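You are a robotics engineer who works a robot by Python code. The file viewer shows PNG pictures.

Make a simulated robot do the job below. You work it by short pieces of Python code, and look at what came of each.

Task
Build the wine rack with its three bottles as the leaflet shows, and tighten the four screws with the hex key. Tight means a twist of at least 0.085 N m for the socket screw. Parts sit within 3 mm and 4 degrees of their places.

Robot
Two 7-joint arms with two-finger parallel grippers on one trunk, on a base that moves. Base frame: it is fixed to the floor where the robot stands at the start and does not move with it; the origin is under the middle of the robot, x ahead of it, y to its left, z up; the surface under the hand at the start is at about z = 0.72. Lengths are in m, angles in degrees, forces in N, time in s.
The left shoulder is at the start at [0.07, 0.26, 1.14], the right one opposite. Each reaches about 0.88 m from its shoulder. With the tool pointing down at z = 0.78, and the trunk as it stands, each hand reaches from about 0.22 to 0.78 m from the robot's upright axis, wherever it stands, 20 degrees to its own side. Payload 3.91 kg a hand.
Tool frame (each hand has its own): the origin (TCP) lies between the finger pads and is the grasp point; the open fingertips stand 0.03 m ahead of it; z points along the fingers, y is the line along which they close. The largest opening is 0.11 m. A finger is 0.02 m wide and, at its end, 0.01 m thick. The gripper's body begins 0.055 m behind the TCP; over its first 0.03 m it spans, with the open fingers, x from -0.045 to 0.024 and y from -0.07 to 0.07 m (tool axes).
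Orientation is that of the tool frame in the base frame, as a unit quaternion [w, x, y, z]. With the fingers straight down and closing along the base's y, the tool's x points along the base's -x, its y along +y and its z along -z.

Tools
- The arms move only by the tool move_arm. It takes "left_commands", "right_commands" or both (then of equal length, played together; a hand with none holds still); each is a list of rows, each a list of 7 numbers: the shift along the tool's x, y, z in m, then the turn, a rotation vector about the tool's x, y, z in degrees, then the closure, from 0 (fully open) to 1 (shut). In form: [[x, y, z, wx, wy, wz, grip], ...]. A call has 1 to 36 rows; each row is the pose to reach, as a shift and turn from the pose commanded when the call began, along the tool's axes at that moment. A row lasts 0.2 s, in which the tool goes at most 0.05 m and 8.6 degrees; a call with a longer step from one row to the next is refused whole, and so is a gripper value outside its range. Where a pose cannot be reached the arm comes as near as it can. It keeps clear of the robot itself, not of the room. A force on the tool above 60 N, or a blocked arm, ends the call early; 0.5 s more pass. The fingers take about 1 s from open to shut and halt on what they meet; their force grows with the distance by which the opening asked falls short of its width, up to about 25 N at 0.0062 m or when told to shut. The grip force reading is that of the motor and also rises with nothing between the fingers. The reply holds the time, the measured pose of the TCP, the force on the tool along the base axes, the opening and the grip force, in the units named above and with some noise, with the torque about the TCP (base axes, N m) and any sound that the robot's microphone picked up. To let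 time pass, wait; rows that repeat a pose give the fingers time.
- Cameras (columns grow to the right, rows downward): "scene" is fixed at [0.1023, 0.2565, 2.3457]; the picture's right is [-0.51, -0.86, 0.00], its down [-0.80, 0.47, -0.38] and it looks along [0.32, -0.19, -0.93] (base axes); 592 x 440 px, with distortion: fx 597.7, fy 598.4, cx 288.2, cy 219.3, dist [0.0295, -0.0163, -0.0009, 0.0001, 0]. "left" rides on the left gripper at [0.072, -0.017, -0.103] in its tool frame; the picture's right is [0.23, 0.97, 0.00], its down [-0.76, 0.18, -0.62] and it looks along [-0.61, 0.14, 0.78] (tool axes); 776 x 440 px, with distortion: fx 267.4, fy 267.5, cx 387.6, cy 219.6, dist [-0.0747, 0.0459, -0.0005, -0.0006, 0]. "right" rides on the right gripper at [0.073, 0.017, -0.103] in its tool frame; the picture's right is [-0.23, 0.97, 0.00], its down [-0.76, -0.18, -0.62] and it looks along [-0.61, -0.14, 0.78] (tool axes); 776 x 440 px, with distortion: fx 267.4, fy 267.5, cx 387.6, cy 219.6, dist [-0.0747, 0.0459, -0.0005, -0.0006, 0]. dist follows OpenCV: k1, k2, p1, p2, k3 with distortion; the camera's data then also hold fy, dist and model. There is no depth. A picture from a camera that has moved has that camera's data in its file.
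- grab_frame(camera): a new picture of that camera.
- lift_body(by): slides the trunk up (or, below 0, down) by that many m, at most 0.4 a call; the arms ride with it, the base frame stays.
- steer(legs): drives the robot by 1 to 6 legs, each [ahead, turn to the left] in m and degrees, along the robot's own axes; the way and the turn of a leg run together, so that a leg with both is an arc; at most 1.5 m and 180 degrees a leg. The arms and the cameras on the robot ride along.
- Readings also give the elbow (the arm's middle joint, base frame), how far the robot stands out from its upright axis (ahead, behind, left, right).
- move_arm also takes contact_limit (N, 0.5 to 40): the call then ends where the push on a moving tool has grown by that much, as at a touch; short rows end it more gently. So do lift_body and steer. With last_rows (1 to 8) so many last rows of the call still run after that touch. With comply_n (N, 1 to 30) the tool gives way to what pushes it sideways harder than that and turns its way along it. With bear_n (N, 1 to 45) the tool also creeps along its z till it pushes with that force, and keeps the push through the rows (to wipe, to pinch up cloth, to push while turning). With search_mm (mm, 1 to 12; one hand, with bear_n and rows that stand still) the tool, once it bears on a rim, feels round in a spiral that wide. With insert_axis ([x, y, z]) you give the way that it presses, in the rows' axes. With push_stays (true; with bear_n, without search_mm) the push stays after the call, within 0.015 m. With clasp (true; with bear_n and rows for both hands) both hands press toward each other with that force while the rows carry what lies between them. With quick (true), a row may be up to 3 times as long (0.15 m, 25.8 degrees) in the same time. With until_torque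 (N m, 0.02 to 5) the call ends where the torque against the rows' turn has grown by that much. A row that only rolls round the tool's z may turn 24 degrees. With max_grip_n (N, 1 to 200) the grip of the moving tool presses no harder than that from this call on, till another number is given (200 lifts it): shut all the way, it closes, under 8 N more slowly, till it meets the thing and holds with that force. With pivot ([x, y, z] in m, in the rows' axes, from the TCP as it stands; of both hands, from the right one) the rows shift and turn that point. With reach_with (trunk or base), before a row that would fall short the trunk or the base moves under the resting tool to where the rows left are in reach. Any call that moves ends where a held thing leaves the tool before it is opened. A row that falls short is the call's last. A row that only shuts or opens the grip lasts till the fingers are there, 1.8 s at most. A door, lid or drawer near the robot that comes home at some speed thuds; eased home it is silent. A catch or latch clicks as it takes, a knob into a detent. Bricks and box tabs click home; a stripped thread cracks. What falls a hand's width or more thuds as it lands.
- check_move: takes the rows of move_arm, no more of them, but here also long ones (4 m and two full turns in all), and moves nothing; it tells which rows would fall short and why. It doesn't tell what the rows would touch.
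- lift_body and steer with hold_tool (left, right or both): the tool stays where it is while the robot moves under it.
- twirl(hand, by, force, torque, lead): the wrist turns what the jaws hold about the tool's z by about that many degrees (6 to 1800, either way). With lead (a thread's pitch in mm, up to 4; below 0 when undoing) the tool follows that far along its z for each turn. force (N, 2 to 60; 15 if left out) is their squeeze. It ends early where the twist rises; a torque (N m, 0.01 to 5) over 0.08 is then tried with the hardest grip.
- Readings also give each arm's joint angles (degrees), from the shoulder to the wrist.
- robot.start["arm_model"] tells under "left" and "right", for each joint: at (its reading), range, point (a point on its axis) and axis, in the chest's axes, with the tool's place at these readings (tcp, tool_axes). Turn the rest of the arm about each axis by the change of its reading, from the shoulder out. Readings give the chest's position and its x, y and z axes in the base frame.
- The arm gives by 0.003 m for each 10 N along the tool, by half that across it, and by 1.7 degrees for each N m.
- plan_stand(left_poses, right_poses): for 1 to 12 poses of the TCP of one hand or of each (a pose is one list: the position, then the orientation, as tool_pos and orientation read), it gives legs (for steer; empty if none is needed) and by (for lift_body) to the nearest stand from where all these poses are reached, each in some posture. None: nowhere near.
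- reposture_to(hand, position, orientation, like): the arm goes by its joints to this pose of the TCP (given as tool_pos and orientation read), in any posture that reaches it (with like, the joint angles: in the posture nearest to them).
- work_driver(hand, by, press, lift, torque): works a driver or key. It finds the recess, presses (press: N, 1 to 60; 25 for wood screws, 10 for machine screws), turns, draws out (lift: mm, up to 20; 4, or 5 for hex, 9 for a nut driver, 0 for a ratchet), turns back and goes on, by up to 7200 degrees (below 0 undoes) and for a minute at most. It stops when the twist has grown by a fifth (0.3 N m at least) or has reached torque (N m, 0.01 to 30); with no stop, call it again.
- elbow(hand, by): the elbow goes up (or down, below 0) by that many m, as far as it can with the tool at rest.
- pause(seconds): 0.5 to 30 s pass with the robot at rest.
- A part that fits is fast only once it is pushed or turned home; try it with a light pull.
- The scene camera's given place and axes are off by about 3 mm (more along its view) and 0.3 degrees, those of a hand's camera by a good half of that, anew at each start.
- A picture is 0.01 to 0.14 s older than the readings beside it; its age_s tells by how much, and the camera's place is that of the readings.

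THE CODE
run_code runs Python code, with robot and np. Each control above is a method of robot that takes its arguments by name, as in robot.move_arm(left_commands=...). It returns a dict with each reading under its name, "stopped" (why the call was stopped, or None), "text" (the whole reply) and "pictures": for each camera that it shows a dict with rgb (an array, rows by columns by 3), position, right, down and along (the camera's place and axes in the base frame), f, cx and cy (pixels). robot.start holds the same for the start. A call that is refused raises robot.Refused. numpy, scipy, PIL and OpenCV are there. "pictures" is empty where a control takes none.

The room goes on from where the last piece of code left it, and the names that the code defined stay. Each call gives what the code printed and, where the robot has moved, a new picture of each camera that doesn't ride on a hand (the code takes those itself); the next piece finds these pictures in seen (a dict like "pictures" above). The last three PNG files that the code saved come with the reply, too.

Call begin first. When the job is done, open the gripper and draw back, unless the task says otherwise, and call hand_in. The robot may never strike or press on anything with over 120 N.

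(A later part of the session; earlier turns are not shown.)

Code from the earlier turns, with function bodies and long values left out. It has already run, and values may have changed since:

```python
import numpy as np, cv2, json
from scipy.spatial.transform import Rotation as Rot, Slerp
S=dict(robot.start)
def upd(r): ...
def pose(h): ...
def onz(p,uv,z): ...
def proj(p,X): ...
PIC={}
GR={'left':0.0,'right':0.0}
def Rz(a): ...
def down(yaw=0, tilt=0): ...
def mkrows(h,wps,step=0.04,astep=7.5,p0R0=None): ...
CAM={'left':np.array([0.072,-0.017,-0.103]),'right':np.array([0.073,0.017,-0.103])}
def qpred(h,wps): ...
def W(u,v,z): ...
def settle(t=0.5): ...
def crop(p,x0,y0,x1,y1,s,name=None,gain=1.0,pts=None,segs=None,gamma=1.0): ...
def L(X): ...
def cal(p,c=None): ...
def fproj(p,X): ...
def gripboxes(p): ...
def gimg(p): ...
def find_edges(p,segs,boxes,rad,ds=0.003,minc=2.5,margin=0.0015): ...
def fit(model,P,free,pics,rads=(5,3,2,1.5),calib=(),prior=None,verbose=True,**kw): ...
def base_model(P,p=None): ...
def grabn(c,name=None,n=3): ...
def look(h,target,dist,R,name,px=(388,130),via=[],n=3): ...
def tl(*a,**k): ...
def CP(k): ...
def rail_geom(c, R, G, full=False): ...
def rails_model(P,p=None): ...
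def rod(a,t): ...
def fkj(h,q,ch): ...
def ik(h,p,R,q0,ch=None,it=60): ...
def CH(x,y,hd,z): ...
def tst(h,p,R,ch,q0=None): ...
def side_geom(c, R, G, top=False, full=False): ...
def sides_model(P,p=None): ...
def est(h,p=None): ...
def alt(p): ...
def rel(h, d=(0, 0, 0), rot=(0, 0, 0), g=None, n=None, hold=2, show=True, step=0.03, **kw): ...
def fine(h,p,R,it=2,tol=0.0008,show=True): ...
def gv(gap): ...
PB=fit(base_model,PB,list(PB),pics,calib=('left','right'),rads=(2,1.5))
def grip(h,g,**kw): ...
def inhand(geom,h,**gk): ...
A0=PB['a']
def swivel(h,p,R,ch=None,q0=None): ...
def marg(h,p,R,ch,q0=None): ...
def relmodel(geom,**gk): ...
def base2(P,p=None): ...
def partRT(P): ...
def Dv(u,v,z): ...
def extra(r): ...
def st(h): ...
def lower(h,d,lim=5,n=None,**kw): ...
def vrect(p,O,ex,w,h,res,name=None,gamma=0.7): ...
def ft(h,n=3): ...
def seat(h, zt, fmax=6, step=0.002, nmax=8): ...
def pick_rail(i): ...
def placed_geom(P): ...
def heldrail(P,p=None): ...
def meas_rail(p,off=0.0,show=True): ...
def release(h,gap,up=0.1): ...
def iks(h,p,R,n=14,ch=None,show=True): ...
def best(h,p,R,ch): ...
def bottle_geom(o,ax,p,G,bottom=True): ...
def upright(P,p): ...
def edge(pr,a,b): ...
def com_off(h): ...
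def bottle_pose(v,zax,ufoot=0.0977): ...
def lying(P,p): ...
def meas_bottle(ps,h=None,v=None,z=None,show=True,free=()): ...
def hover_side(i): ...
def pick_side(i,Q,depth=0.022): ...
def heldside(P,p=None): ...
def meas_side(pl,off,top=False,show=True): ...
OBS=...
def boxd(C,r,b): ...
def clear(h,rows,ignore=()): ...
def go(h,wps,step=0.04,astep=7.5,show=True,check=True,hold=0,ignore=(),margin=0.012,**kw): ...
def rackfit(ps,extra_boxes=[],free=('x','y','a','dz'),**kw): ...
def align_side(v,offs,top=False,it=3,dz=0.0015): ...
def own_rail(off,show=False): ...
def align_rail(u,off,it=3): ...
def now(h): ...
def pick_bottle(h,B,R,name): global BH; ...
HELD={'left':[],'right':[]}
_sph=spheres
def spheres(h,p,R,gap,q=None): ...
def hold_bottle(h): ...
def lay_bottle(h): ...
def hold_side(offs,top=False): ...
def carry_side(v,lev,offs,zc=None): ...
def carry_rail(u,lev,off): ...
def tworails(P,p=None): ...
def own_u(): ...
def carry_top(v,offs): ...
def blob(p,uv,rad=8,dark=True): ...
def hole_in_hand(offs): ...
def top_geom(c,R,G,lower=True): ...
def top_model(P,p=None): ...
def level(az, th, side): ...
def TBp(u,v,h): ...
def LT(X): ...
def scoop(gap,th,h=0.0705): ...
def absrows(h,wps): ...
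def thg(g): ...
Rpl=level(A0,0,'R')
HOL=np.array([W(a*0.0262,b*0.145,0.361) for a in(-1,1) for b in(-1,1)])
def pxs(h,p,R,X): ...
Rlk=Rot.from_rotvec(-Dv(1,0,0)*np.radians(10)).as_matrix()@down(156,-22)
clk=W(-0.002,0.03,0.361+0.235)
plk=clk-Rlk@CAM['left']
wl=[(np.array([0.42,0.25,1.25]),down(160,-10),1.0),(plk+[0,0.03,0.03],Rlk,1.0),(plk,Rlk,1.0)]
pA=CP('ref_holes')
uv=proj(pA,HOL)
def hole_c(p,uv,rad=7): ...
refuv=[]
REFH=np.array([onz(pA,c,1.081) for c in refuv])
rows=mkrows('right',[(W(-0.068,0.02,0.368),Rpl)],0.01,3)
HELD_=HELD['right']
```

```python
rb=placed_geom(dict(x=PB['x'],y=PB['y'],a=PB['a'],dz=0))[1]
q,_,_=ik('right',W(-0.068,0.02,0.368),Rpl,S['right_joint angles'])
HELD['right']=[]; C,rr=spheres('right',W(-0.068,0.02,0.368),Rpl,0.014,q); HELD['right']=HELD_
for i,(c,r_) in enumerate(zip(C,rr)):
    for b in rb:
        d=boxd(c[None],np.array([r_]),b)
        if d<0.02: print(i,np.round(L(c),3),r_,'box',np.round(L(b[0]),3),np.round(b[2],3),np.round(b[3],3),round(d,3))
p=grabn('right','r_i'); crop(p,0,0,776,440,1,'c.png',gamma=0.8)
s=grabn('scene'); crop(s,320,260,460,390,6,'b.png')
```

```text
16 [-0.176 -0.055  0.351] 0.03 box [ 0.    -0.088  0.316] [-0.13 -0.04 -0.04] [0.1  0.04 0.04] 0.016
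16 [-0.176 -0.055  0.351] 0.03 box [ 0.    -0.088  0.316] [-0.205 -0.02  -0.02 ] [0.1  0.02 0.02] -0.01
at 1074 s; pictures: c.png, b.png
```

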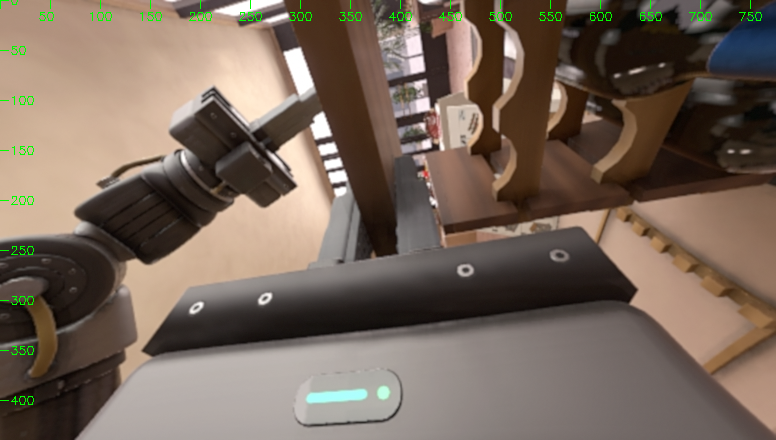

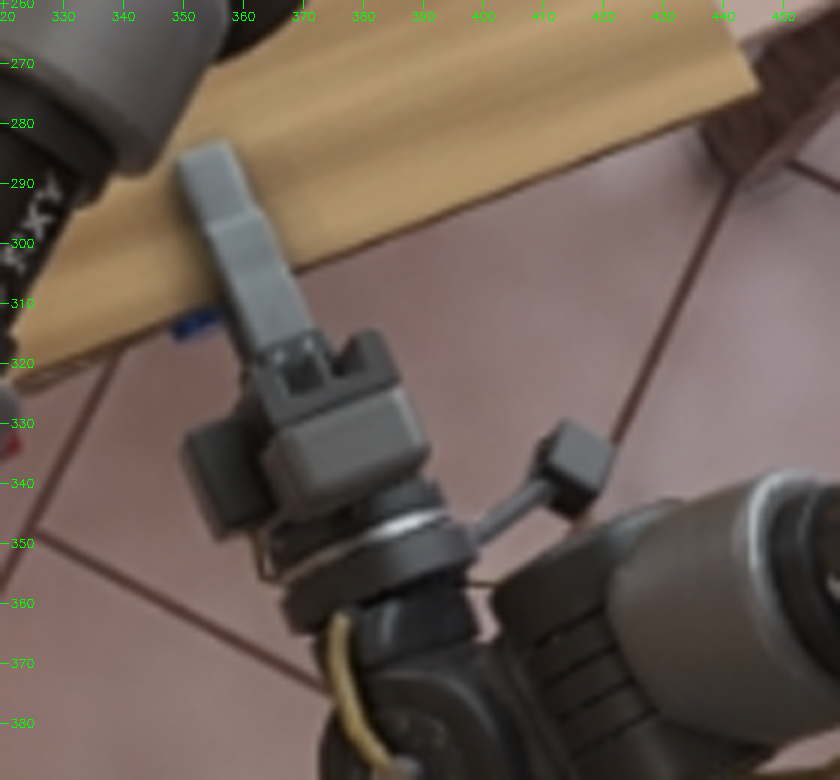

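```python
r=go('right',[(W(-0.066,0.02,0.392),Rpl),(W(-0.066,0.02,0.382),Rpl)],step=0.012,astep=3,hold=2,ignore=('rack',),contact_limit=4)
settle(); print(S['right_mean force'],S['right_ft_torque']); st('left')
pB=grabn('left','b1',n=5); 
def drift(p,p0,boxes=[(345,0,400,32),(502,100,535,150),(0,50,110,90),(545,60,590,160),(0,170,60,240)]):
    out=[]
    for x0,y0,x1,y1 in boxes:
        a=p0['rgb'][y0:y1,x0:x1].astype(np.float32).mean(2); b=p['rgb'][y0:y1,x0:x1].astype(np.float32).mean(2)
        try:
            cc,M=cv2.findTransformECC(a,b,np.eye(2,3,dtype=np.float32),cv2.MOTION_TRANSLATION,(3,60,1e-5),None,3); out.append((round(cc,3),round(float(M[0,2]),2),round(float(M[1,2]),2)))
        except cv2.error: out.append(None)
    return out
print(drift(pB,pA))
def withcam(p,p0): q=dict(p0); q['rgb']=p['rgb']; return q
pB=withcam(pB,pA); uvb=proj(pB,REFH+[0,0,0.028])
crop(pB,0,0,776,300,2,'a.png',gamma=0.8,pts=uvb)
p=grabn('right','r_j'); crop(p,0,0,776,440,1,'c.png',gamma=0.7)
```

```text
right p [ 0.4371 -0.0493  1.1026] z [ 0.986 -0.165 -0.004] x [-0.165 -0.986  0.   ] F [0.5, 0.1, -5.4] T [0.18, 0.41, 0.01] gap 0.014 gf 24.5 q [ 100   -1 -132   87    6  -69   37] 
[-0.21, -0.17, -6.31] [0.19, 0.37, 0.0]
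left p [ 0.4656 -0.0749  1.1975] z [ 0.314 -0.311 -0.897] x [ 0.859 -0.308  0.408] F [-0.4, 0.0, 0.0] T [0.04, -0.01, 0.02] gap 0.0001 gf 18.9 q [ 119   -6 -126   45  -56   32  -24] 
[None, (0.352, -12.13, 13.47), (0.511, 7.45, -23.28), (0.999, 0.06, 0.64), (0.994, 0.11, 0.09)]
at 1081 s; pictures: scene, a.png, c.png
```

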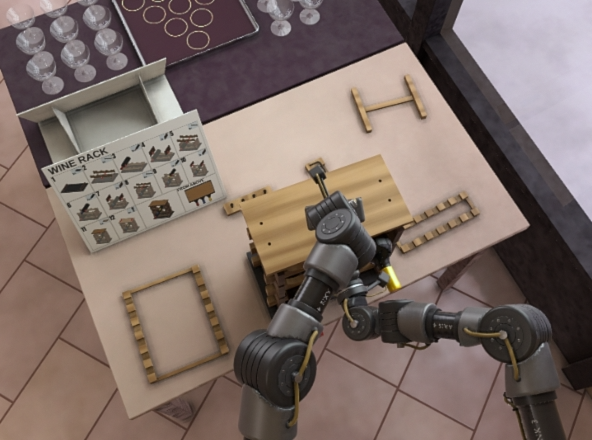

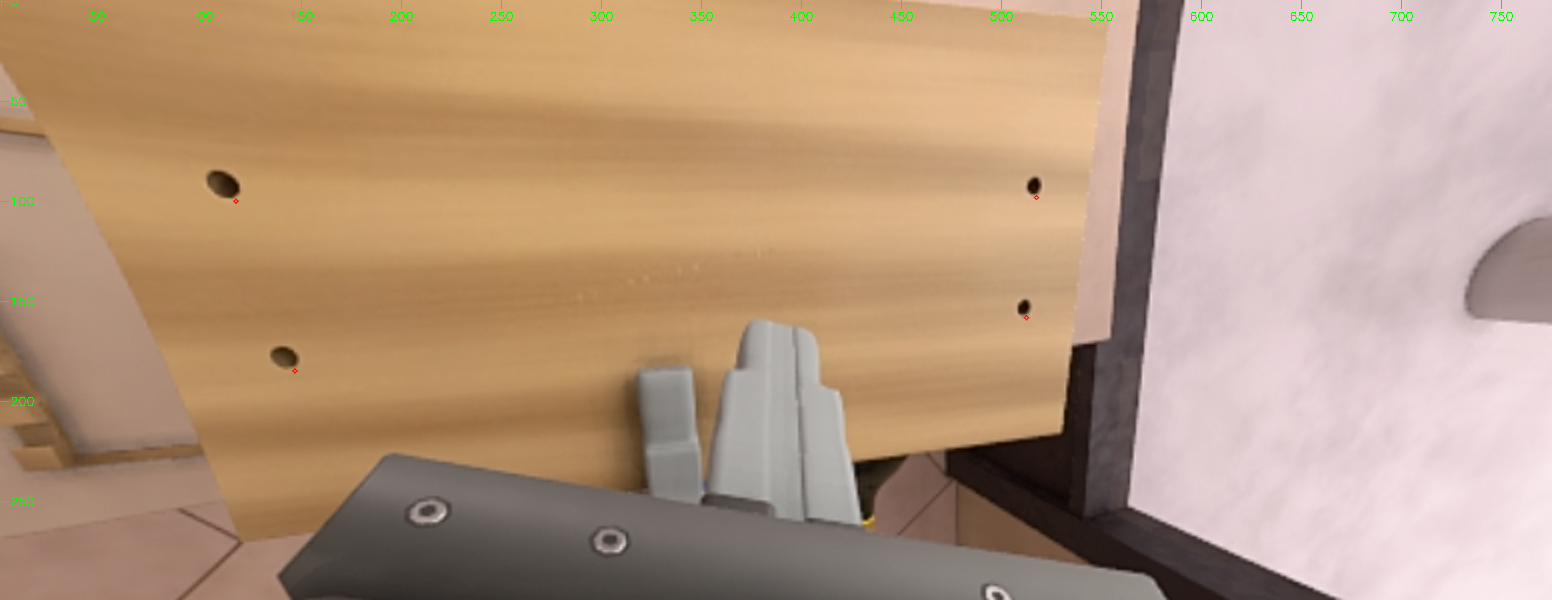

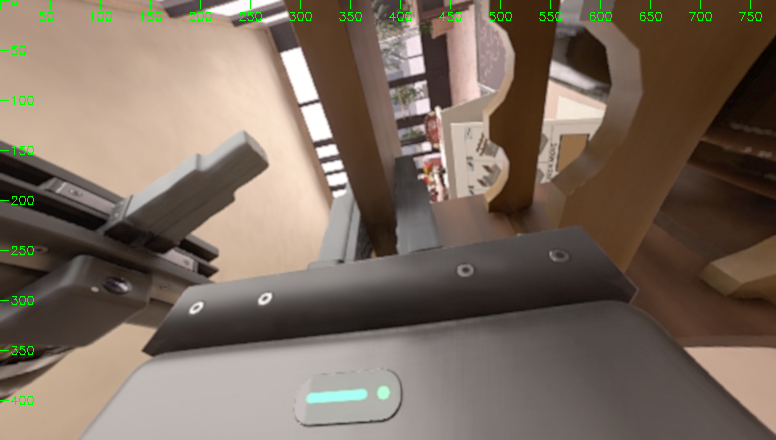

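```python
from scipy.optimize import least_squares
HM=np.array([[a*0.026,b*0.1448,0] for a in(-1,1) for b in(-1,1)])
def holefit(p,guess,zt=None,rads=(5,9,5,10)):
    cs=np.array([hole_c(p,g,rad)[0] for g,rad in zip(guess,rads)])
    def X(x): return np.array([W(*(Rz(x[3])@Rot.from_rotvec(np.radians([x[4],0,0])).as_matrix()@h+x[:3])) for h in HM])
    f=least_squares(lambda x:np.r_[(proj(p,X(x))-cs).ravel(),x[4]*0.2],[0,0,0.38,0,0],x_scale=[.001,.001,.001,.1,.1])
    x=f.x; print('centre',np.round(x[:3]*1000,2),'yaw',round(x[3],2),'roll',round(x[4],2),'res',np.round(f.fun,2))
    z=x[2] if zt is None else zt
    print('  holes - ref at z',round(z,4),[np.round((L(onz(p,c,0.72+z))-L(h))[:2]*1000,2).tolist() for c,h in zip(cs,REFH)])
    return x,cs
xr,_=holefit(pA,refuv,rads=(5,8,5,8))
xb,cs=holefit(pB,[(511.5,153),(142,178),(516.5,92.5),(111,91.5)])
t,R=est('right'); print(np.round(L(t)*1000,1),np.round(np.degrees(Rot.from_matrix(Rz(A0).T@R@Rpl.T@Rz(A0)).as_rotvec()),2))
```

```text
centre [  0.98  -0.38 360.65] yaw -0.08 roll 0.2 res [-0.04  0.05  0.03  0.01  0.02 -0.04 -0.02 -0.01  0.04]
  holes - ref at z 0.3606 [[-0.04, -0.26], [-0.03, 0.17], [0.04, -0.26], [0.04, 0.17]]
centre [  5.66   1.82 388.15] yaw -0.09 roll -0.2 res [-0.03  0.2   0.24 -0.02 -0.01 -0.13 -0.17 -0.02 -0.04]
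  holes - ref at z 0.3881 [[4.64, 1.19], [4.78, 1.98], [4.76, 1.11], [4.64, 1.78]]
[-65.2  22.8 382.7] [-0.03  0.19 -0.05]
at 1081 s; pictures: none, as the robot has not moved
```

```python
def bmeas(zt=None):
    global xb,cs,pB
    settle(); pB=withcam(grabn('left','b2',n=4),pA); t,R=est('right')
    g=proj(pB,REFH+[0,0,L(t)[2]+0.006-0.361]); xb,cs=holefit(pB,g,zt)
    print('  drift',drift(pB,pA,[(545,60,590,160),(0,170,60,240)]),'tcp',np.round(L(t)*1000,1),np.round(np.degrees(Rot.from_matrix(Rz(A0).T@R@Rpl.T@Rz(A0)).as_rotvec()),2),'F',np.round(Rz(A0).T@S['right_mean force'],1),'T',np.round(Rz(A0).T@S['right_ft_torque'],2))
r=rel('right',Dv(-0.0047,-0.0018,-0.009),n=5,hold=2,contact_limit=3)
bmeas()
crop(pB,0,0,776,300,2,'a.png',gamma=0.8,pts=cs)
p=grabn('right','r_j'); crop(p,300,0,600,280,3,'c.png',gamma=0.6)
```

```text
right p [ 0.4337 -0.0516  1.0919] z [ 0.987 -0.163 -0.002] x [-0.163 -0.987  0.   ] F [0.4, -0.3, -5.4] T [0.23, 0.37, -0.03] gap 0.014 gf 25.5 q [ 100   -2 -134   88    8  -70   37] 
centre [  0.83  -1.05 378.62] yaw -0.08 roll -0.09 res [-0.05  0.2   0.27 -0.02 -0.   -0.12 -0.2  -0.02 -0.02]
  holes - ref at z 0.3786 [[-0.13, -1.46], [-0.1, -0.7], [-0.09, -1.5], [-0.18, -0.94]]
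  drift [(0.991, 0.04, 0.49), (0.995, 0.14, 0.02)] tcp [-69.4  19.2 372.3] [-0.12  0.11 -0.07] F [ 0.1 -0.2 -6.3] T [ 0.14  0.41 -0.02]
at 1083 s; pictures: scene, a.png, c.png
```

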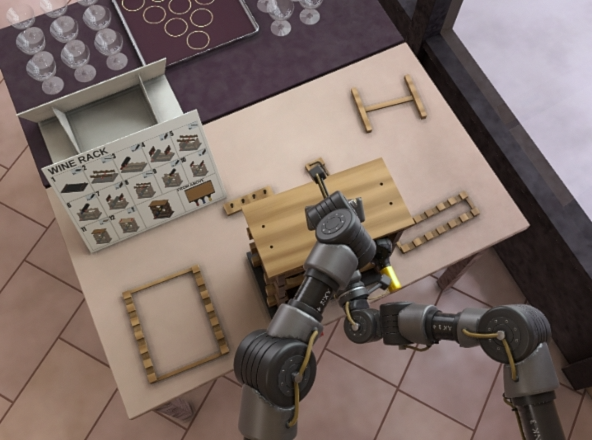

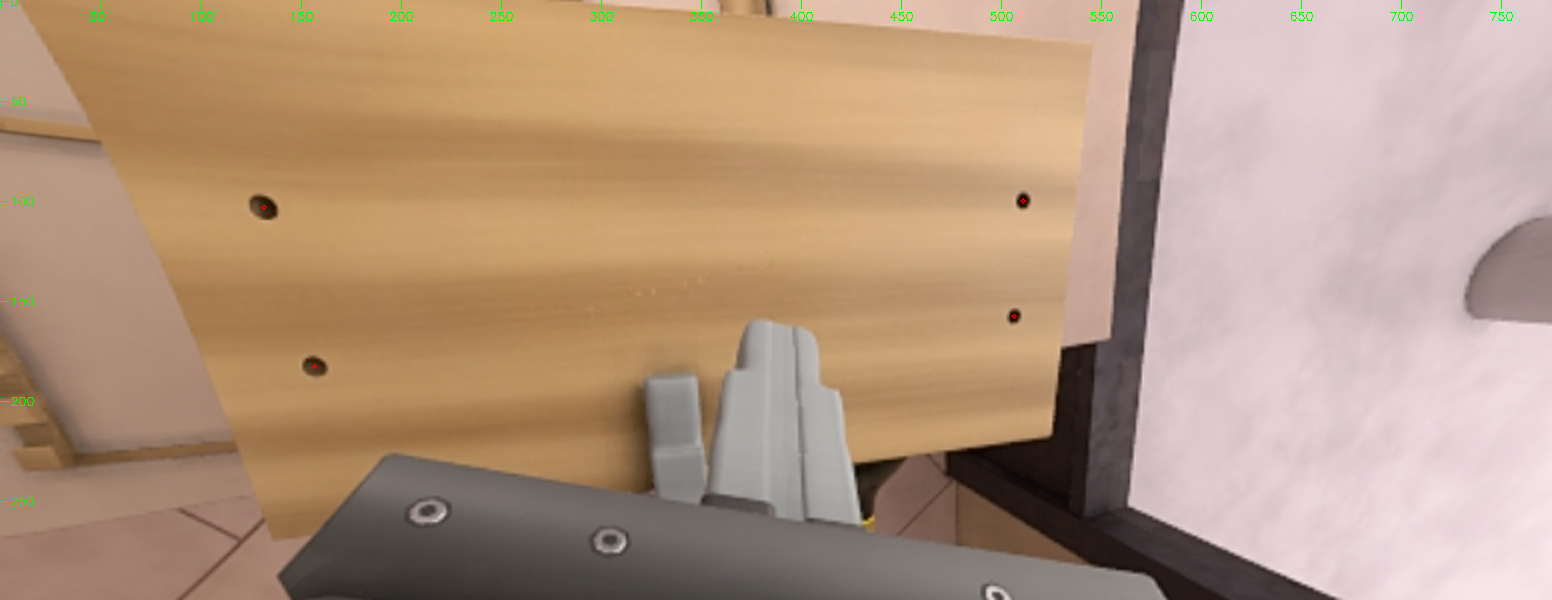

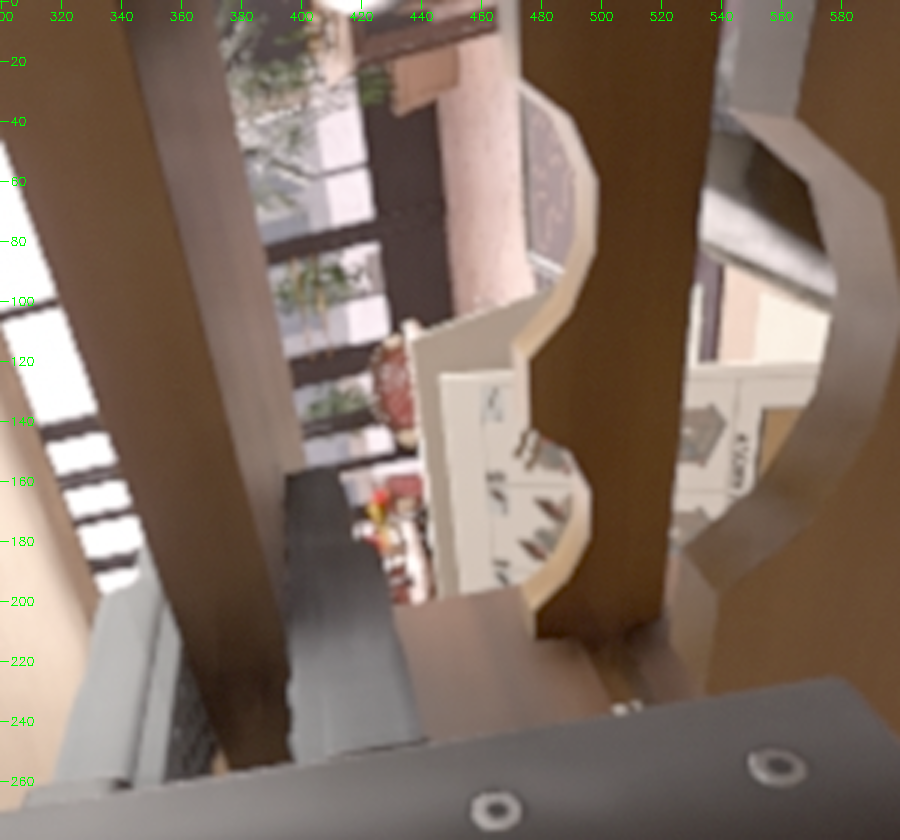

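```python
r=rel('right',Dv(0.0001,0.0008,-0.002),n=2,hold=3)
bmeas()
```

```text
right p [ 0.4333 -0.0503  1.091 ] z [ 0.986 -0.166 -0.001] x [-0.166 -0.986  0.001] F [0.0, 1.5, -6.5] T [0.19, 0.36, -0.02] gap 0.014 gf 25.0 q [ 100   -2 -134   87    8  -70   37] 
centre [  1.13  -0.3  377.26] yaw -0.08 roll 0.01 res [-0.08  0.15  0.18 -0.    0.04 -0.11 -0.13 -0.02  0.  ]
  holes - ref at z 0.3773 [[0.16, -0.55], [0.19, 0.12], [0.19, -0.51], [0.15, -0.02]]
  drift [(1.0, 0.05, 0.61), (0.996, 0.12, 0.05)] tcp [-69.6  20.2 371.5] [-0.07  0.1  -0.1 ] F [-0.1  0.  -6.1] T [ 0.14  0.42 -0.01]
at 1084 s; pictures: scene
```

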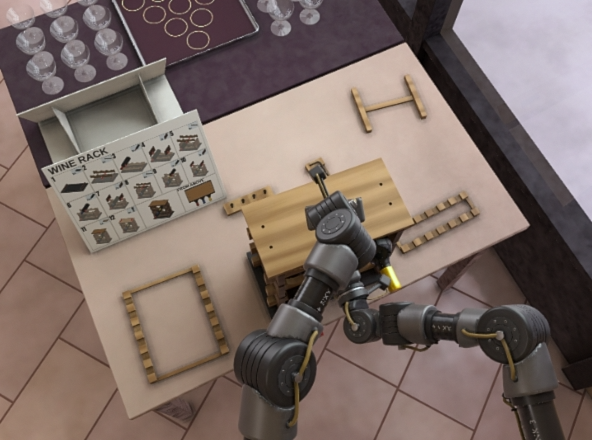

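```python
for i in range(3):
    r=rel('right',Dv(0,0,-0.0018),n=2,hold=3,show=False); bmeas()
    if S['right_mean force'][2]>-4.5: break
```

```text
centre [  1.05  -0.49 375.35] yaw -0.07 roll 0.1 res [-0.15  0.14  0.23 -0.03  0.11 -0.09 -0.18  0.    0.02]
  holes - ref at z 0.3754 [[0.11, -0.68], [0.04, 0.07], [0.12, -0.45], [0.08, -0.14]]
  drift [(0.994, 0.04, 0.38), (0.992, 0.14, 0.05)] tcp [-69.7  20.5 369.1] [-0.07  0.09 -0.1 ] F [ 0.1  0.3 -6.2] T [0.17 0.38 0.05]
centre [  1.07  -0.56 374.67] yaw -0.08 roll 0.16 res [ 0.08  0.11  0.07  0.   -0.1  -0.08 -0.04 -0.02  0.03]
  holes - ref at z 0.3747 [[0.1, -0.36], [0.08, -0.03], [0.11, -0.64], [0.13, -0.06]]
  drift [(1.0, 0.0, -0.08), (0.972, 0.11, -0.34)] tcp [-69.8  20.7 368.6] [-0.06 -0.16  0.  ] F [ 0.1  0.5 -2.3] T [-0.01  0.47  0.  ]
at 1088 s; pictures: scene
```

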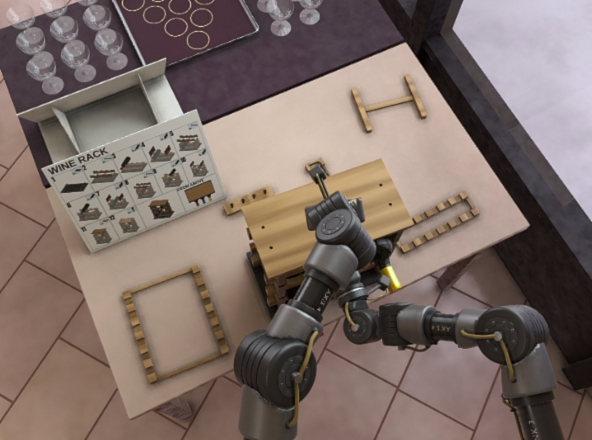

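```python
rows=[[0,0,0,0,0,0,gv(g)] for g in (0.012,0.016,0.020,0.026,0.034,0.034)]
r=upd(robot.move_arm(right_commands=rows)); GR['right']=rows[-1][6]; st('right'); extra(r)
bmeas()
p=grabn('right','r_j'); crop(p,200,0,600,280,2,'c.png',gamma=0.6)
```

```text
right p [ 0.4337 -0.0501  1.0887] z [ 0.986 -0.164  0.001] x [-0.164 -0.986  0.001] F [-0.4, 0.9, -0.4] T [-0.01, 0.02, -0.04] gap 0.0345 gf 0.1 q [ 100   -2 -135   87    9  -70   37] 
centre [  1.19  -0.3  374.55] yaw -0.09 roll 0.04 res [ 0.06  0.09  0.06  0.01 -0.08 -0.06 -0.03 -0.02  0.01]
  holes - ref at z 0.3746 [[0.14, -0.35], [0.26, 0.08], [0.25, -0.6], [0.24, 0.04]]
  drift [(0.999, -0.0, -0.22), (0.96, 0.23, -0.32)] tcp [-70.1  20.5 368.5] [-0.02 -0.   -0.04] F [ 0.1 -0.1 -0. ] T [-0.01 -0.01 -0.04]
at 1091 s; pictures: scene, c.png
```

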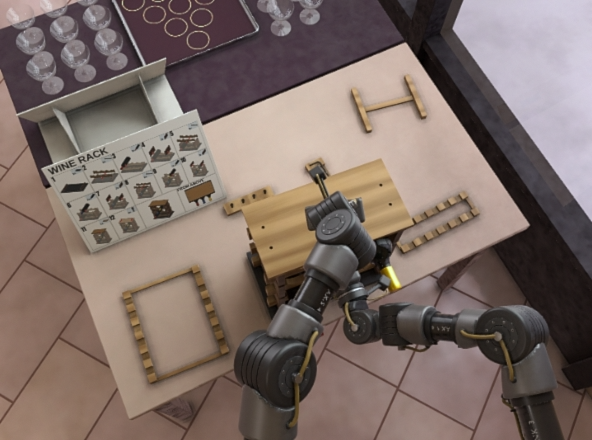

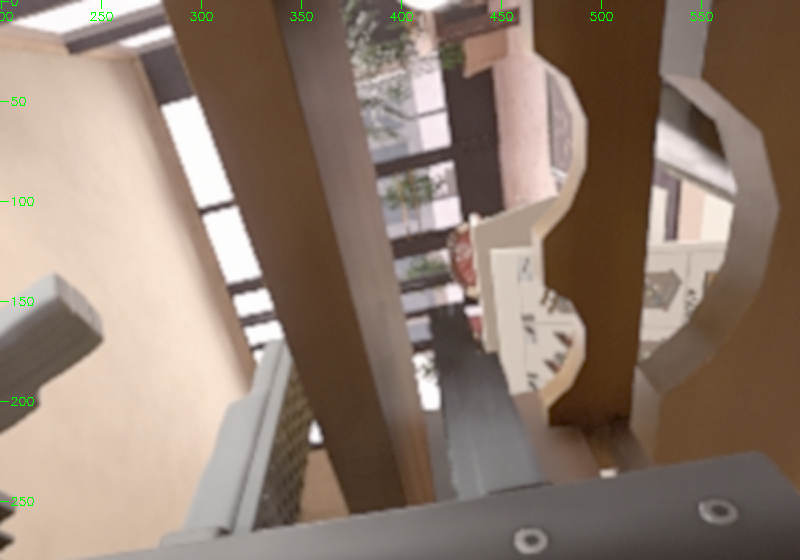

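```python
r=rel('right',Dv(-0.075,0,0.001),n=10,hold=1,contact_limit=2.5)
assert r['stopped'] is None
HELD['right']=[]
r=rel('right',Dv(-0.02,0,0.0),n=2,hold=0,contact_limit=2.5,show=False)
r=rel('right',Dv(-0.03,0,0.07),n=5,hold=2)
settle(); pB=withcam(grabn('left','b3',n=5),pA); xb,cs=holefit(pB,cs)
crop(pB,0,0,776,300,2,'a.png',gamma=0.8,pts=cs)
OBS['top']=(W(0,0,0.375),Rz(A0),(-0.091,-0.177,-0.015),(0.091,0.177,0))
print(now('left'),now('right'))
```

```text
right p [ 0.3593 -0.0382  1.0885] z [ 0.987 -0.163  0.002] x [-0.163 -0.987 -0.   ] F [-0.6, -0.3, 0.7] T [0.03, -0.03, -0.01] gap 0.0345 gf 0.1 q [ 105   -2 -140  104   14  -84   39] 
right p [ 0.3107 -0.0295  1.1578] z [ 0.986 -0.164  0.001] x [-0.164 -0.986  0.001] F [1.0, 0.4, 0.0] T [0.02, -0.02, 0.03] gap 0.0345 gf 0.0 q [ 108    7 -128  118   12  -89   27] 
centre [  1.14  -0.37 374.63] yaw -0.08 roll 0.09 res [ 0.05  0.09  0.14 -0.04 -0.06 -0.04 -0.11  0.    0.02]
  holes - ref at z 0.3746 [[0.14, -0.33], [0.13, 0.13], [0.24, -0.53], [0.19, 0.01]]
{'other': 0.078, 'rack': 0.1, 'top': 0.072} {'other': 0.078, 'rack': 0.088, 'top': 0.08}
at 1098 s; pictures: scene, a.png
```

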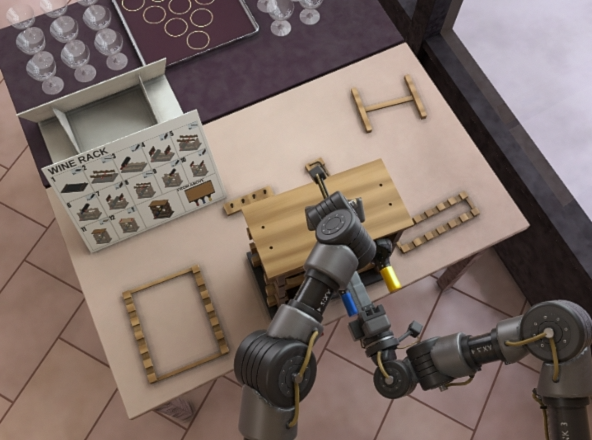

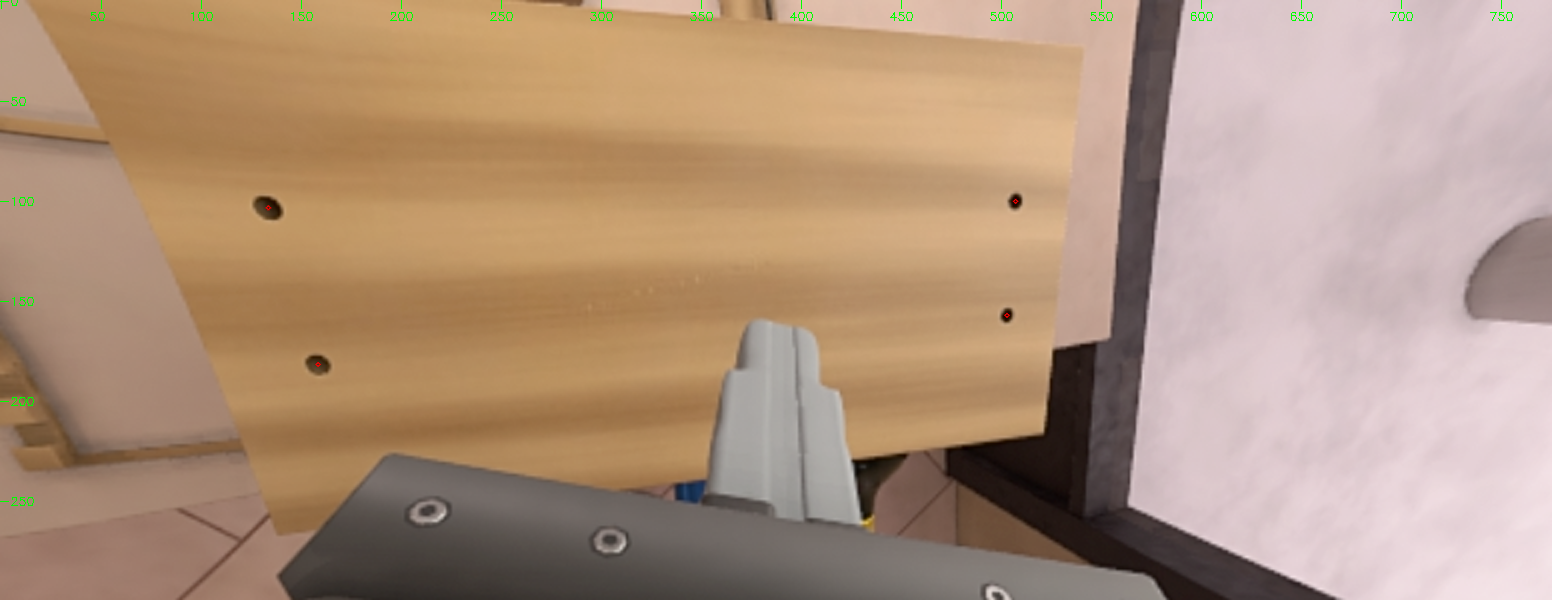

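```python
sc=PIC['s_b']; sc=cal(sc) if False else sc
for uv_ in [(307,375),(458,298),(508,365)]:
    print([np.round(onz(sc,uv_,z)-[0.06,-0.01,0],3) for z in (1.116+0.05,1.116+0.09)])
RB=placed_geom(dict(x=PB['x'],y=PB['y'],a=PB['a'],dz=0))[1]
RBIG=[(W(0,0,0),Rz(A0),(-0.10,-0.18,0),(0.10,0.18,0.375)),(W(0,0,0),Rz(A0),(-0.205,-0.11,0.08),(0,0.11,0.34))]
def armsph(h,p,R,gap,q,ch):
    C,r=_sph(h,p,R,gap,None); P=fkj(h,q,ch)[3]; t=np.linspace(0,1,6)[:,None]
    return np.vstack([C,P[5]+t*(P[3]-P[5]),P[3]+t[1:]*(P[1]-P[3])]),np.r_[r,[0.06]*5,0.08,[0.065]*5]
def ikfam(h,p,R,ch,seeds=None):
    # a few solutions along the self-motion
    out=[]
    for q0 in seeds or ([120,40,-120,90,-60,30,0],[80,40,-60,90,-20,60,0],[60,70,-60,90,20,60,0],[100,60,-100,70,-60,60,0]):
        q,e,m=ik(h,p,R,q0,ch,it=40)
        if e<0.001: out.append((q,m))
    return out
import time; t0=time.time()
res=[]
ps=np.array([0.785,-0.007,0.775])
for bx,by,hd in [(0.07,y,hd) for y in (-0.1,0.0,0.1,0.2,0.3) for hd in (-15,-30,-45,-60)]:
    best=None
    for cz in (1.05,1.15,1.25):
        ch=CH(bx,by,hd,cz)
        for yaw in (120,):
            R=down(yaw)
            for q,m in ikfam('left',ps,R,ch):
                C,r=armsph('left',ps,R,0.03,q,ch); d=min(boxd(C,r,b) for b in RBIG); dl=boxd(C,r,OBS['leaflet'])
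                s_=min(d,m*0.004)
                if best is None or s_>best[0]: best=(s_,cz,np.round(q),round(m),round(d,3),round(dl,3))
    print((bx,by,hd),best)
print(time.time()-t0)
```

```text
[array([0.159, 0.156, 1.166]), array([0.155, 0.159, 1.206])]
[array([ 0.135, -0.186,  1.166]), array([ 0.131, -0.17 ,  1.206])]
[array([-0.021, -0.189,  1.166]), array([-0.019, -0.173,  1.206])]
(0.07, -0.1, -15) (np.float64(-0.05418654156920816), 1.05, array([  99.,   16., -122.,   53.,  -71.,   24.,  -96.]), 13, np.float64(-0.054), np.float64(0.041))
(0.07, -0.1, -30) (np.float64(-0.01636660492323013), 1.15, array([  88.,   44., -112.,   72.,  -67.,    6.,  -91.]), 17, np.float64(-0.016), np.float64(0.041))
(0.07, -0.1, -45) (np.float64(0.014979960544804091), 1.25, array([  68.,   64., -103.,   76.,  -56.,   -2.,  -93.]), 28, np.float64(0.015), np.float64(0.041))
(0.07, -0.1, -60) (np.float64(0.035870615540293915), 1.25, array([  55.,   85., -101.,   86.,  -44.,    0.,  -89.]), 40, np.float64(0.036), np.float64(0.041))
(0.07, 0.0, -15) (np.float64(-0.06957365423815003), 1.05, array([  96.,   -2., -132.,   33.,  -69.,   38.,  -95.]), 15, np.float64(-0.07), np.float64(0.041))
(0.07, 0.0, -30) (np.float64(0.008035181322313512), 1.05, array([ 101.,   31., -119.,   69.,  -71.,   17.,  -81.]), 13, np.float64(0.008), np.float64(0.041))
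(0.07, 0.0, -45) (np.float64(0.026520931763236666), 1.25, array([  72.,   52., -105.,   69.,  -59.,   -1.,  -86.]), 25, np.float64(0.027), np.float64(0.041))
(0.07, 0.0, -60) (np.float64(0.04426189429531367), 1.25, array([  62.,   75., -100.,   83.,  -52.,   -3.,  -83.]), 32, np.float64(0.044), np.float64(0.041))
(0.07, 0.1, -15) None
(0.07, 0.1, -30) (np.float64(-0.006807629001051703), 1.05, array([  98.,   14., -122.,   50.,  -72.,   25.,  -82.]), 12, np.float64(-0.007), np.float64(0.041))
(0.07, 0.1, -45) (np.float64(0.04008992506595628), 1.05, array([ 103.,   43., -119.,   77.,  -72.,   14.,  -71.]), 12, np.float64(0.04), np.float64(0.041))
(0.07, 0.1, -60) (np.float64(0.049464873986739655), 1.25, array([  68.,   63., -102.,   74.,  -57.,   -2.,  -78.]), 27, np.float64(0.049), np.float64(0.041))
(0.07, 0.2, -15) None
(0.07, 0.2, -30) None
(0.07, 0.2, -45) (np.float64(0.02306943028625162), 1.05, array([  99.,   26., -121.,   56.,  -72.,   22.,  -74.]), 12, np.float64(0.023), np.float64(0.041))
(0.07, 0.2, -60) (np.float64(0.053902148860332344), 1.15, array([  87.,   53., -110.,   72.,  -68.,    5.,  -70.]), 16, np.float64(0.054), np.float64(0.041))
(0.07, 0.3, -15) None
(0.07, 0.3, -30) None
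(0.07, 0.3, -45) None
(0.07, 0.3, -60) (np.float64(0.033877437411142006), 1.05, array([ 100.,   37., -121.,   55.,  -73.,   21.,  -70.]), 11, np.float64(0.034), np.float64(0.041))
9.11964225769043
at 1098 s; pictures: none, as the robot has not moved
```

```python
def best(h,p,R,ch,gap=0.03,boxes=None):
    b=None
    for q,m in ikfam(h,p,R,ch):
        C,r=armsph(h,p,R,gap,q,ch); d=min(boxd(C[8:],r[8:],bb) for bb in (boxes or RBIG)); s_=min(d,m*0.003)
        if b is None or s_>b[0]: b=(round(float(s_),3),np.round(q).astype(int).tolist(),round(m),round(float(d),3))
    return b
for bx,by,hd in [(0.06,0.2,-65),(0.06,0.25,-70),(0.06,0.15,-55),(0.06,0.2,-80)]:
    print((bx,by,hd))
    for cz in (1.15,1.25,1.4):
        ch=CH(bx,by,hd,cz)
        print('  cz',cz,'screw',best('left',ps,down(120),ch))
        print('       holes',[best('left',W(0,v,0.41),down(120),ch) for v in (0.145,-0.145)])
```

```text
(0.06, 0.2, -65)
  cz 1.15 screw (0.048, [86, 62, -109, 74, -68, 4, -71], 16, 0.053)
       holes [(0.0, [160, 55, -122, 137, -84, 46, -11], 0, 0.085), (0.035, [135, 15, -127, 84, -72, 45, -23], 12, 0.085)]
  cz 1.25 screw (0.04, [70, 56, -103, 61, -59, 3, -77], 25, 0.04)
       holes [None, (0.043, [124, 20, -122, 92, -70, 31, -16], 14, 0.085)]
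  cz 1.4 screw (-0.022, [52, 30, -131, 16, -29, 36, -65], 14, -0.022)
       holes [None, (0.048, [104, 22, -117, 92, -68, 12, -16], 16, 0.085)]
(0.06, 0.25, -70)
  cz 1.15 screw (0.048, [86, 62, -109, 70, -68, 5, -71], 16, 0.052)
       holes [(0.0, [161, 54, -126, 134, -84, 44, -11], 0, 0.085), (0.03, [134, 14, -132, 76, -74, 47, -27], 10, 0.085)]
  cz 1.25 screw (0.037, [69, 56, -102, 57, -59, 6, -76], 25, 0.037)
       holes [(0.003, [144, 60, -123, 143, -80, 27, -2], 1, 0.085), (0.038, [123, 20, -124, 84, -71, 32, -20], 13, 0.085)]
  cz 1.4 screw None
       holes [(0.005, [112, 62, -121, 142, -75, -3, -3], 2, 0.085), (0.045, [103, 23, -118, 84, -69, 14, -19], 15, 0.085)]
(0.06, 0.15, -55)
  cz 1.15 screw (0.045, [87, 52, -110, 71, -68, 5, -74], 16, 0.045)
       holes [(0.013, [155, 50, -118, 136, -80, 45, -15], 4, 0.085), (0.043, [135, 8, -123, 85, -70, 46, -23], 14, 0.085)]
  cz 1.25 screw (0.029, [72, 46, -104, 57, -60, 3, -81], 24, 0.029)
       holes [None, (0.049, [123, 12, -119, 93, -68, 32, -16], 16, 0.085)]
  cz 1.4 screw None
       holes [None, (0.052, [104, 13, -116, 92, -67, 13, -16], 17, 0.085)]
(0.06, 0.2, -80)
  cz 1.15 screw (0.024, [79, 87, -102, 85, -67, 1, -72], 17, 0.024)
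       holes [None, (0.02, [144, 36, -131, 102, -77, 40, -15], 7, 0.057)]
  cz 1.25 screw (0.049, [58, 79, -99, 75, -49, 4, -72], 35, 0.049)
       holes [None, (0.028, [131, 42, -125, 110, -75, 26, -8], 9, 0.085)]
  cz 1.4 screw (0.023, [40, 57, -100, 41, -32, 17, -74], 39, 0.023)
       holes [None, (0.039, [107, 45, -118, 110, -71, 6, -7], 13, 0.085)]
at 1098 s; pictures: none, as the robot has not moved
```

```python
def BR(x,y,z):
    bx,by,hd=S['robot x, y, heading']; return np.array([bx,by,0])+Rz(hd)@np.array([x,y,z])
hd=S['robot x, y, heading'][2]
wr=[(BR(0.56,-0.15,1.2),level(hd+5,35,'R')),(BR(0.45,-0.33,1.15),level(hd,90,'R')),(BR(0.36,-0.38,1.12),down(150+hd))]
qpred('right',wr); rows=mkrows('right',wr); print(len(rows),robot.check_move(right_commands=rows)['text'],clear('right',rows))
r=go('right',wr,hold=1); print(S['right_elbow'])
wl=[(plk+[-0.02,0.05,0.04],Rlk),(BR(0.5,0.27,1.24),down(180+hd),gv(0.05))]
qpred('left',wl); r=go('left',wl,hold=1); print(S['left_elbow'],S['stands out'],S['chest position'])
```

```text
[ 0.216 -0.172  1.2  ] [  59.   17.  -45.  130.   34. -115.  -76.] 0.0472 0
[ 0.039 -0.287  1.15 ] [ 139.   62.  -77.  144.   68. -115.  -83.] 0.8143 0
[-0.063 -0.293  1.12 ] [ 127.   63. -101.  138.  -84.   27.   13.] 0.0695 0
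22 right hand would fall short: row 5, 6, 7, 8, 9, 10, 11, 12, 13, 14, 15, 16, 17, 18, 19, 20, 21, 22 (row 5: joint 6 at its end (1 is at the shoulder); short by 0.022 m and 5.0 degrees; another posture of the arm reaches the last pose; with reach_with the robot looks for a place from which the rows are in reach) {'other': np.float64(0.0789472626779856), 'rack': np.float64(0.08159526732952845), 'leaflet': np.float64(0.6584846804799641), 'table': np.float64(0.39155971641649245), 'window': np.float64(0.33858080000341), 'comb': np.float64(0.4608495723417081), 'board': np.float64(0.7106808584948638), 'top': np.float64(0.09796205626392779)}
Traceback (most recent call last):
  File "code145", line 6, in <module>
    r=go('right',wr,hold=1); print(S['right_elbow'])
  File "code75", line 36, in go
    if 'every row is in reach' not in c['text']: raise RuntimeError(c['text'])
                                                 ^^^^^^^^^^^^^^^^^^^^^^^^^^^^^
RuntimeError: right hand would fall short: row 5, 6, 7, 8, 9, 10, 11, 12, 13, 14, 15, 16, 17, 18, 19, 20, 21, 22, 23 (row 5: joint 6 at its end (1 is at the shoulder); short by 0.022 m and 5.0 degrees; another posture of the arm reaches the last pose; with reach_with the robot looks for a place from which the rows are in reach)
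at 1098 s; pictures: scene
```

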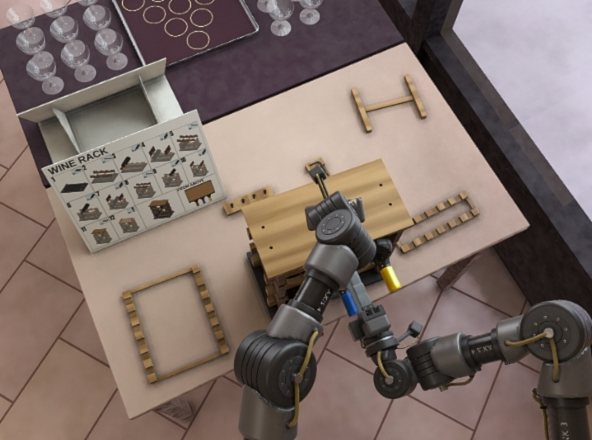

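```python
r=go('right',[(BR(0.66,-0.15,1.17),level(hd+8,0,'R')),(BR(0.68,-0.36,1.12),level(hd-5,0,'R'))],hold=1); print(S['right_elbow'])
for wr in ([(BR(0.6,-0.4,1.05),level(hd-5,45,'R')),(BR(0.45,-0.4,1.0),level(hd-5,90,'R')),(BR(0.38,-0.38,1.02),down(140+hd))],):
    qpred('right',wr); rows=mkrows('right',wr); print(len(rows),robot.check_move(right_commands=rows)['text'],clear('right',rows))
iks('right',BR(0.38,-0.38,1.05),down(170+hd));
```

```text
Traceback (most recent call last):
  File "code146", line 1, in <module>
    r=go('right',[(BR(0.66,-0.15,1.17),level(hd+8,0,'R')),(BR(0.68,-0.36,1.12),level(hd-5,0,'R'))],hold=1); print(S['right_elbow'])
  File "code75", line 36, in go
    if 'every row is in reach' not in c['text']: raise RuntimeError(c['text'])
                                                 ^^^^^^^^^^^^^^^^^^^^^^^^^^^^^
RuntimeError: right hand would fall short: row 5, 6, 7, 8, 9, 10, 11, 12 (row 5: joint 3 at its end (1 is at the shoulder); short by 0.023 m and 1.0 degrees; another posture of the arm reaches the last pose; with reach_with the robot looks for a place from which the rows are in reach)
at 1098 s; pictures: scene
```

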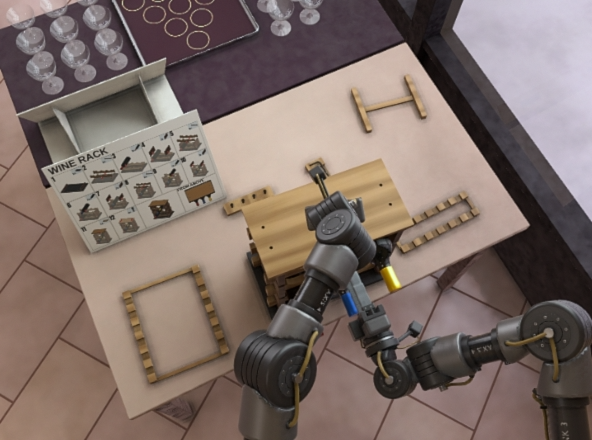

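```python
wl=[(plk+[-0.02,0.05,0.04],Rlk),(BR(0.5,0.27,1.24),down(180+hd),gv(0.05))]
qpred('left',wl); r=go('left',wl,hold=1); print(S['left_elbow'],S['stands out'],S['chest position'])
print(S['right_elbow'])
for wr in ([(BR(0.62,-0.15,1.22),level(hd+20,0,'R')),(BR(0.62,-0.32,1.22),level(hd+20,0,'R'))],
           [(BR(0.6,-0.15,1.22),level(hd+30,10,'R')),(BR(0.55,-0.32,1.15),level(hd+30,30,'R'))],
           [(BR(0.6,-0.15,1.17),level(hd+30,20,'R')),(BR(0.55,-0.32,1.05),level(hd+30,50,'R'))],
           [(BR(0.6,-0.15,1.25),level(hd+10,0,'R')),(BR(0.62,-0.36,1.25),level(hd,0,'R'))]):
    qpred('right',wr); rows=mkrows('right',wr); print(len(rows),robot.check_move(right_commands=rows)['text'][:150],{k:round(v,3) for k,v in clear('right',rows).items() if v<0.15})
```

```text
[ 0.446 -0.027  1.237] [ 123.    4. -114.   58.  -67.   23.  -27.] 0.0 17
[0.344 0.232 1.24 ] [ 144.   28. -128.  100.  -75.   44.  -28.] 0.0 9
left p [0.347  0.2312 1.2409] z [-0.    -0.002 -1.   ] x [ 0.901 -0.433  0.   ] F [0.1, -0.4, -0.1] T [-0.02, 0.0, -0.01] gap 0.0506 gf 0.0 q [ 143   28 -127   99  -76   43  -28] 
[0.2197, 0.4478, 1.5091] [0.615, 0.284, 0.495, 0.358] [-0.2241, 0.203, 1.2424]
[0.0509, -0.2334, 1.3406]
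[ 0.27  -0.198  1.22 ] [ 85.  46. -91. 126.  11. -59. -10.] 0.0 18
[ 0.197 -0.352  1.22 ] [ 79.  70. -82. 122.   2. -31.  -5.] 0.0 22
10 right hand would fall short: row 3, 4, 5, 6, 7, 8, 9, 10 (row 3: joint 3 at its end (1 is at the shoulder); short by 0.019 m and 0.0 degrees; another  {'rack': np.float64(0.077), 'top': np.float64(0.088)}
[ 0.252 -0.19   1.22 ] [ 97.  50. -91. 127. -21. -44.  18.] 0.0 17
[ 0.134 -0.321  1.15 ] [ 93.  74. -83. 127. -41. -16.  18.] 0.0 17
10 every row is in reach {'rack': np.float64(0.081), 'top': np.float64(0.092)}
[ 0.252 -0.19   1.17 ] [ 96.  48. -91. 125. -33. -41.  27.] 0.0 19
[ 0.134 -0.321  1.05 ] [ 92.  65. -89. 120. -55. -14.  21.] 0.0 24
11 every row is in reach {'rack': np.float64(0.069), 'top': np.float64(0.088)}
[ 0.252 -0.19   1.25 ] [ 73.  38. -73. 130.  20. -79. -34.] 0.0 14
[ 0.18  -0.388  1.25 ] [ 70.  67. -61. 126. -13. -57.  -0.] 0.0 18
11 every row is in reach {'rack': np.float64(0.085), 'top': np.float64(0.094)}
at 1101 s; pictures: scene
```

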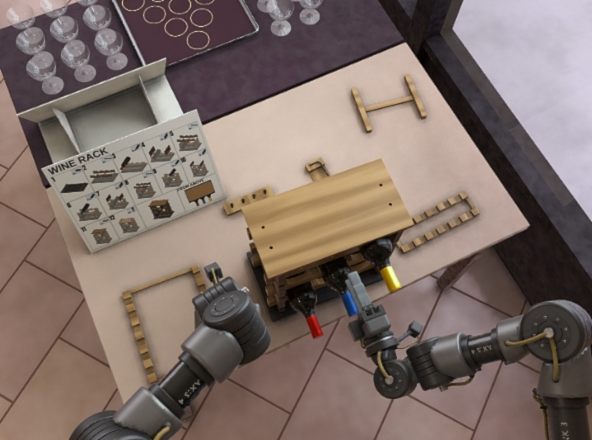

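```python
r=go('right',[(BR(0.6,-0.15,1.22),level(hd+30,10,'R')),(BR(0.55,-0.32,1.15),level(hd+30,30,'R'))],hold=1)
wr=[(BR(0.42,-0.36,1.05),level(hd+30,90,'R')),(BR(0.38,-0.38,1.05),down(160+hd))]
qpred('right',wr); r=go('right',wr,hold=1); print(S['right_elbow'],S['stands out'])
x,y,hd=S['robot x, y, heading']
# way to Q=(0.0,0.29,-60)
Q=np.array([0.0,0.29]); d=Q-[x,y]; a=np.degrees(np.arctan2(d[1],d[0])); print(a,np.linalg.norm(d))
```

```text
right p [ 0.1331 -0.3226  1.1507] z [ 0.865  0.072 -0.496] x [ 0.084 -0.996  0.001] F [0.4, 0.8, 0.5] T [-0.01, 0.02, 0.01] gap 0.0345 gf 0.1 q [ 124   73 -122  127  -28  -15   18] 
[-0.001 -0.301  1.05 ] [ 124.   53. -122.  127.  -75.   13.   40.] 0.0 9
[-0.045 -0.302  1.05 ] [ 128.   60. -124.  135.  -77.   13.    1.] 0.0 7
right p [-0.046  -0.3007  1.0496] z [ 0. -0. -1.] x [ 0.7   -0.714  0.   ] F [0.5, 0.1, 1.2] T [-0.02, 0.01, -0.02] gap 0.0345 gf 0.1 q [ 130   58 -128  135  -74   12    1] 
[-0.2457, -0.4198, 1.3687] [0.603, 0.284, 0.495, 0.646]
20.8108158803325 0.23952707571379064
at 1107 s; pictures: scene
```

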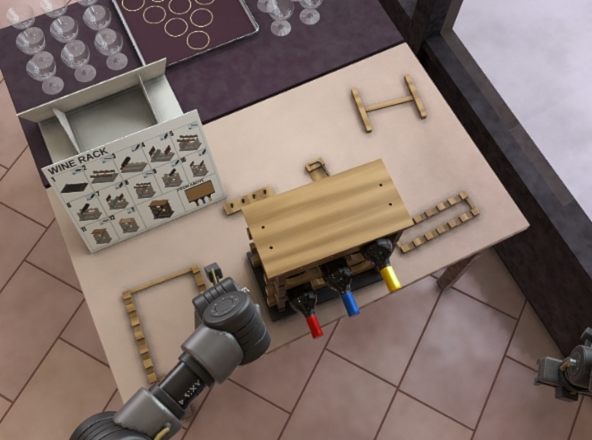

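```python
r=upd(robot.lift_body(by=0.16)); extra(r); st('right'); print(S['chest position'])
assert pose('right')[0][2]>1.19
r=upd(robot.steer(legs=[[0,float(a-hd)]])); x,y,hd=S['robot x, y, heading']; print(r['stopped'],x,y,hd)
r=upd(robot.steer(legs=[[float(np.linalg.norm(Q-[x,y])),0],[0,float(-60-hd)]])); extra(r); settle(); x,y,hd=S['robot x, y, heading']; print(r['stopped'],x,y,hd)
st('left'); st('right'); print(now('left'),now('right'),S['chest position'])
```

```text
right p [-0.0446 -0.3021  1.2084] z [-0.001  0.003 -1.   ] x [ 0.697 -0.717 -0.003] F [-0.3, -0.2, 0.6] T [0.01, 0.0, 0.03] gap 0.0345 gf 0.0 q [ 130   59 -128  134  -75   13    1] 
[-0.2228, 0.2019, 1.4018]
None -0.2241 0.2043 20.1
None 0.0011 0.2848 -59.9
left p [ 0.4844 -0.0153  1.4017] z [ 0.001 -0.003 -1.   ] x [ 0.498 -0.867  0.003] F [0.2, 0.5, 0.3] T [-0.01, 0.03, -0.01] gap 0.0506 gf 0.1 q [ 143   28 -127   99  -76   44  -29] 
right p [-0.1397 -0.2318  1.2102] z [-0.     0.003 -1.   ] x [ 0.168 -0.986 -0.003] F [0.5, 0.2, 0.0] T [0.01, -0.01, 0.01] gap 0.0345 gf 0.0 q [ 130   59 -127  135  -75   13    1] 
{} {} [-0.002, 0.2852, 1.4022]
at 1118 s; pictures: scene
```

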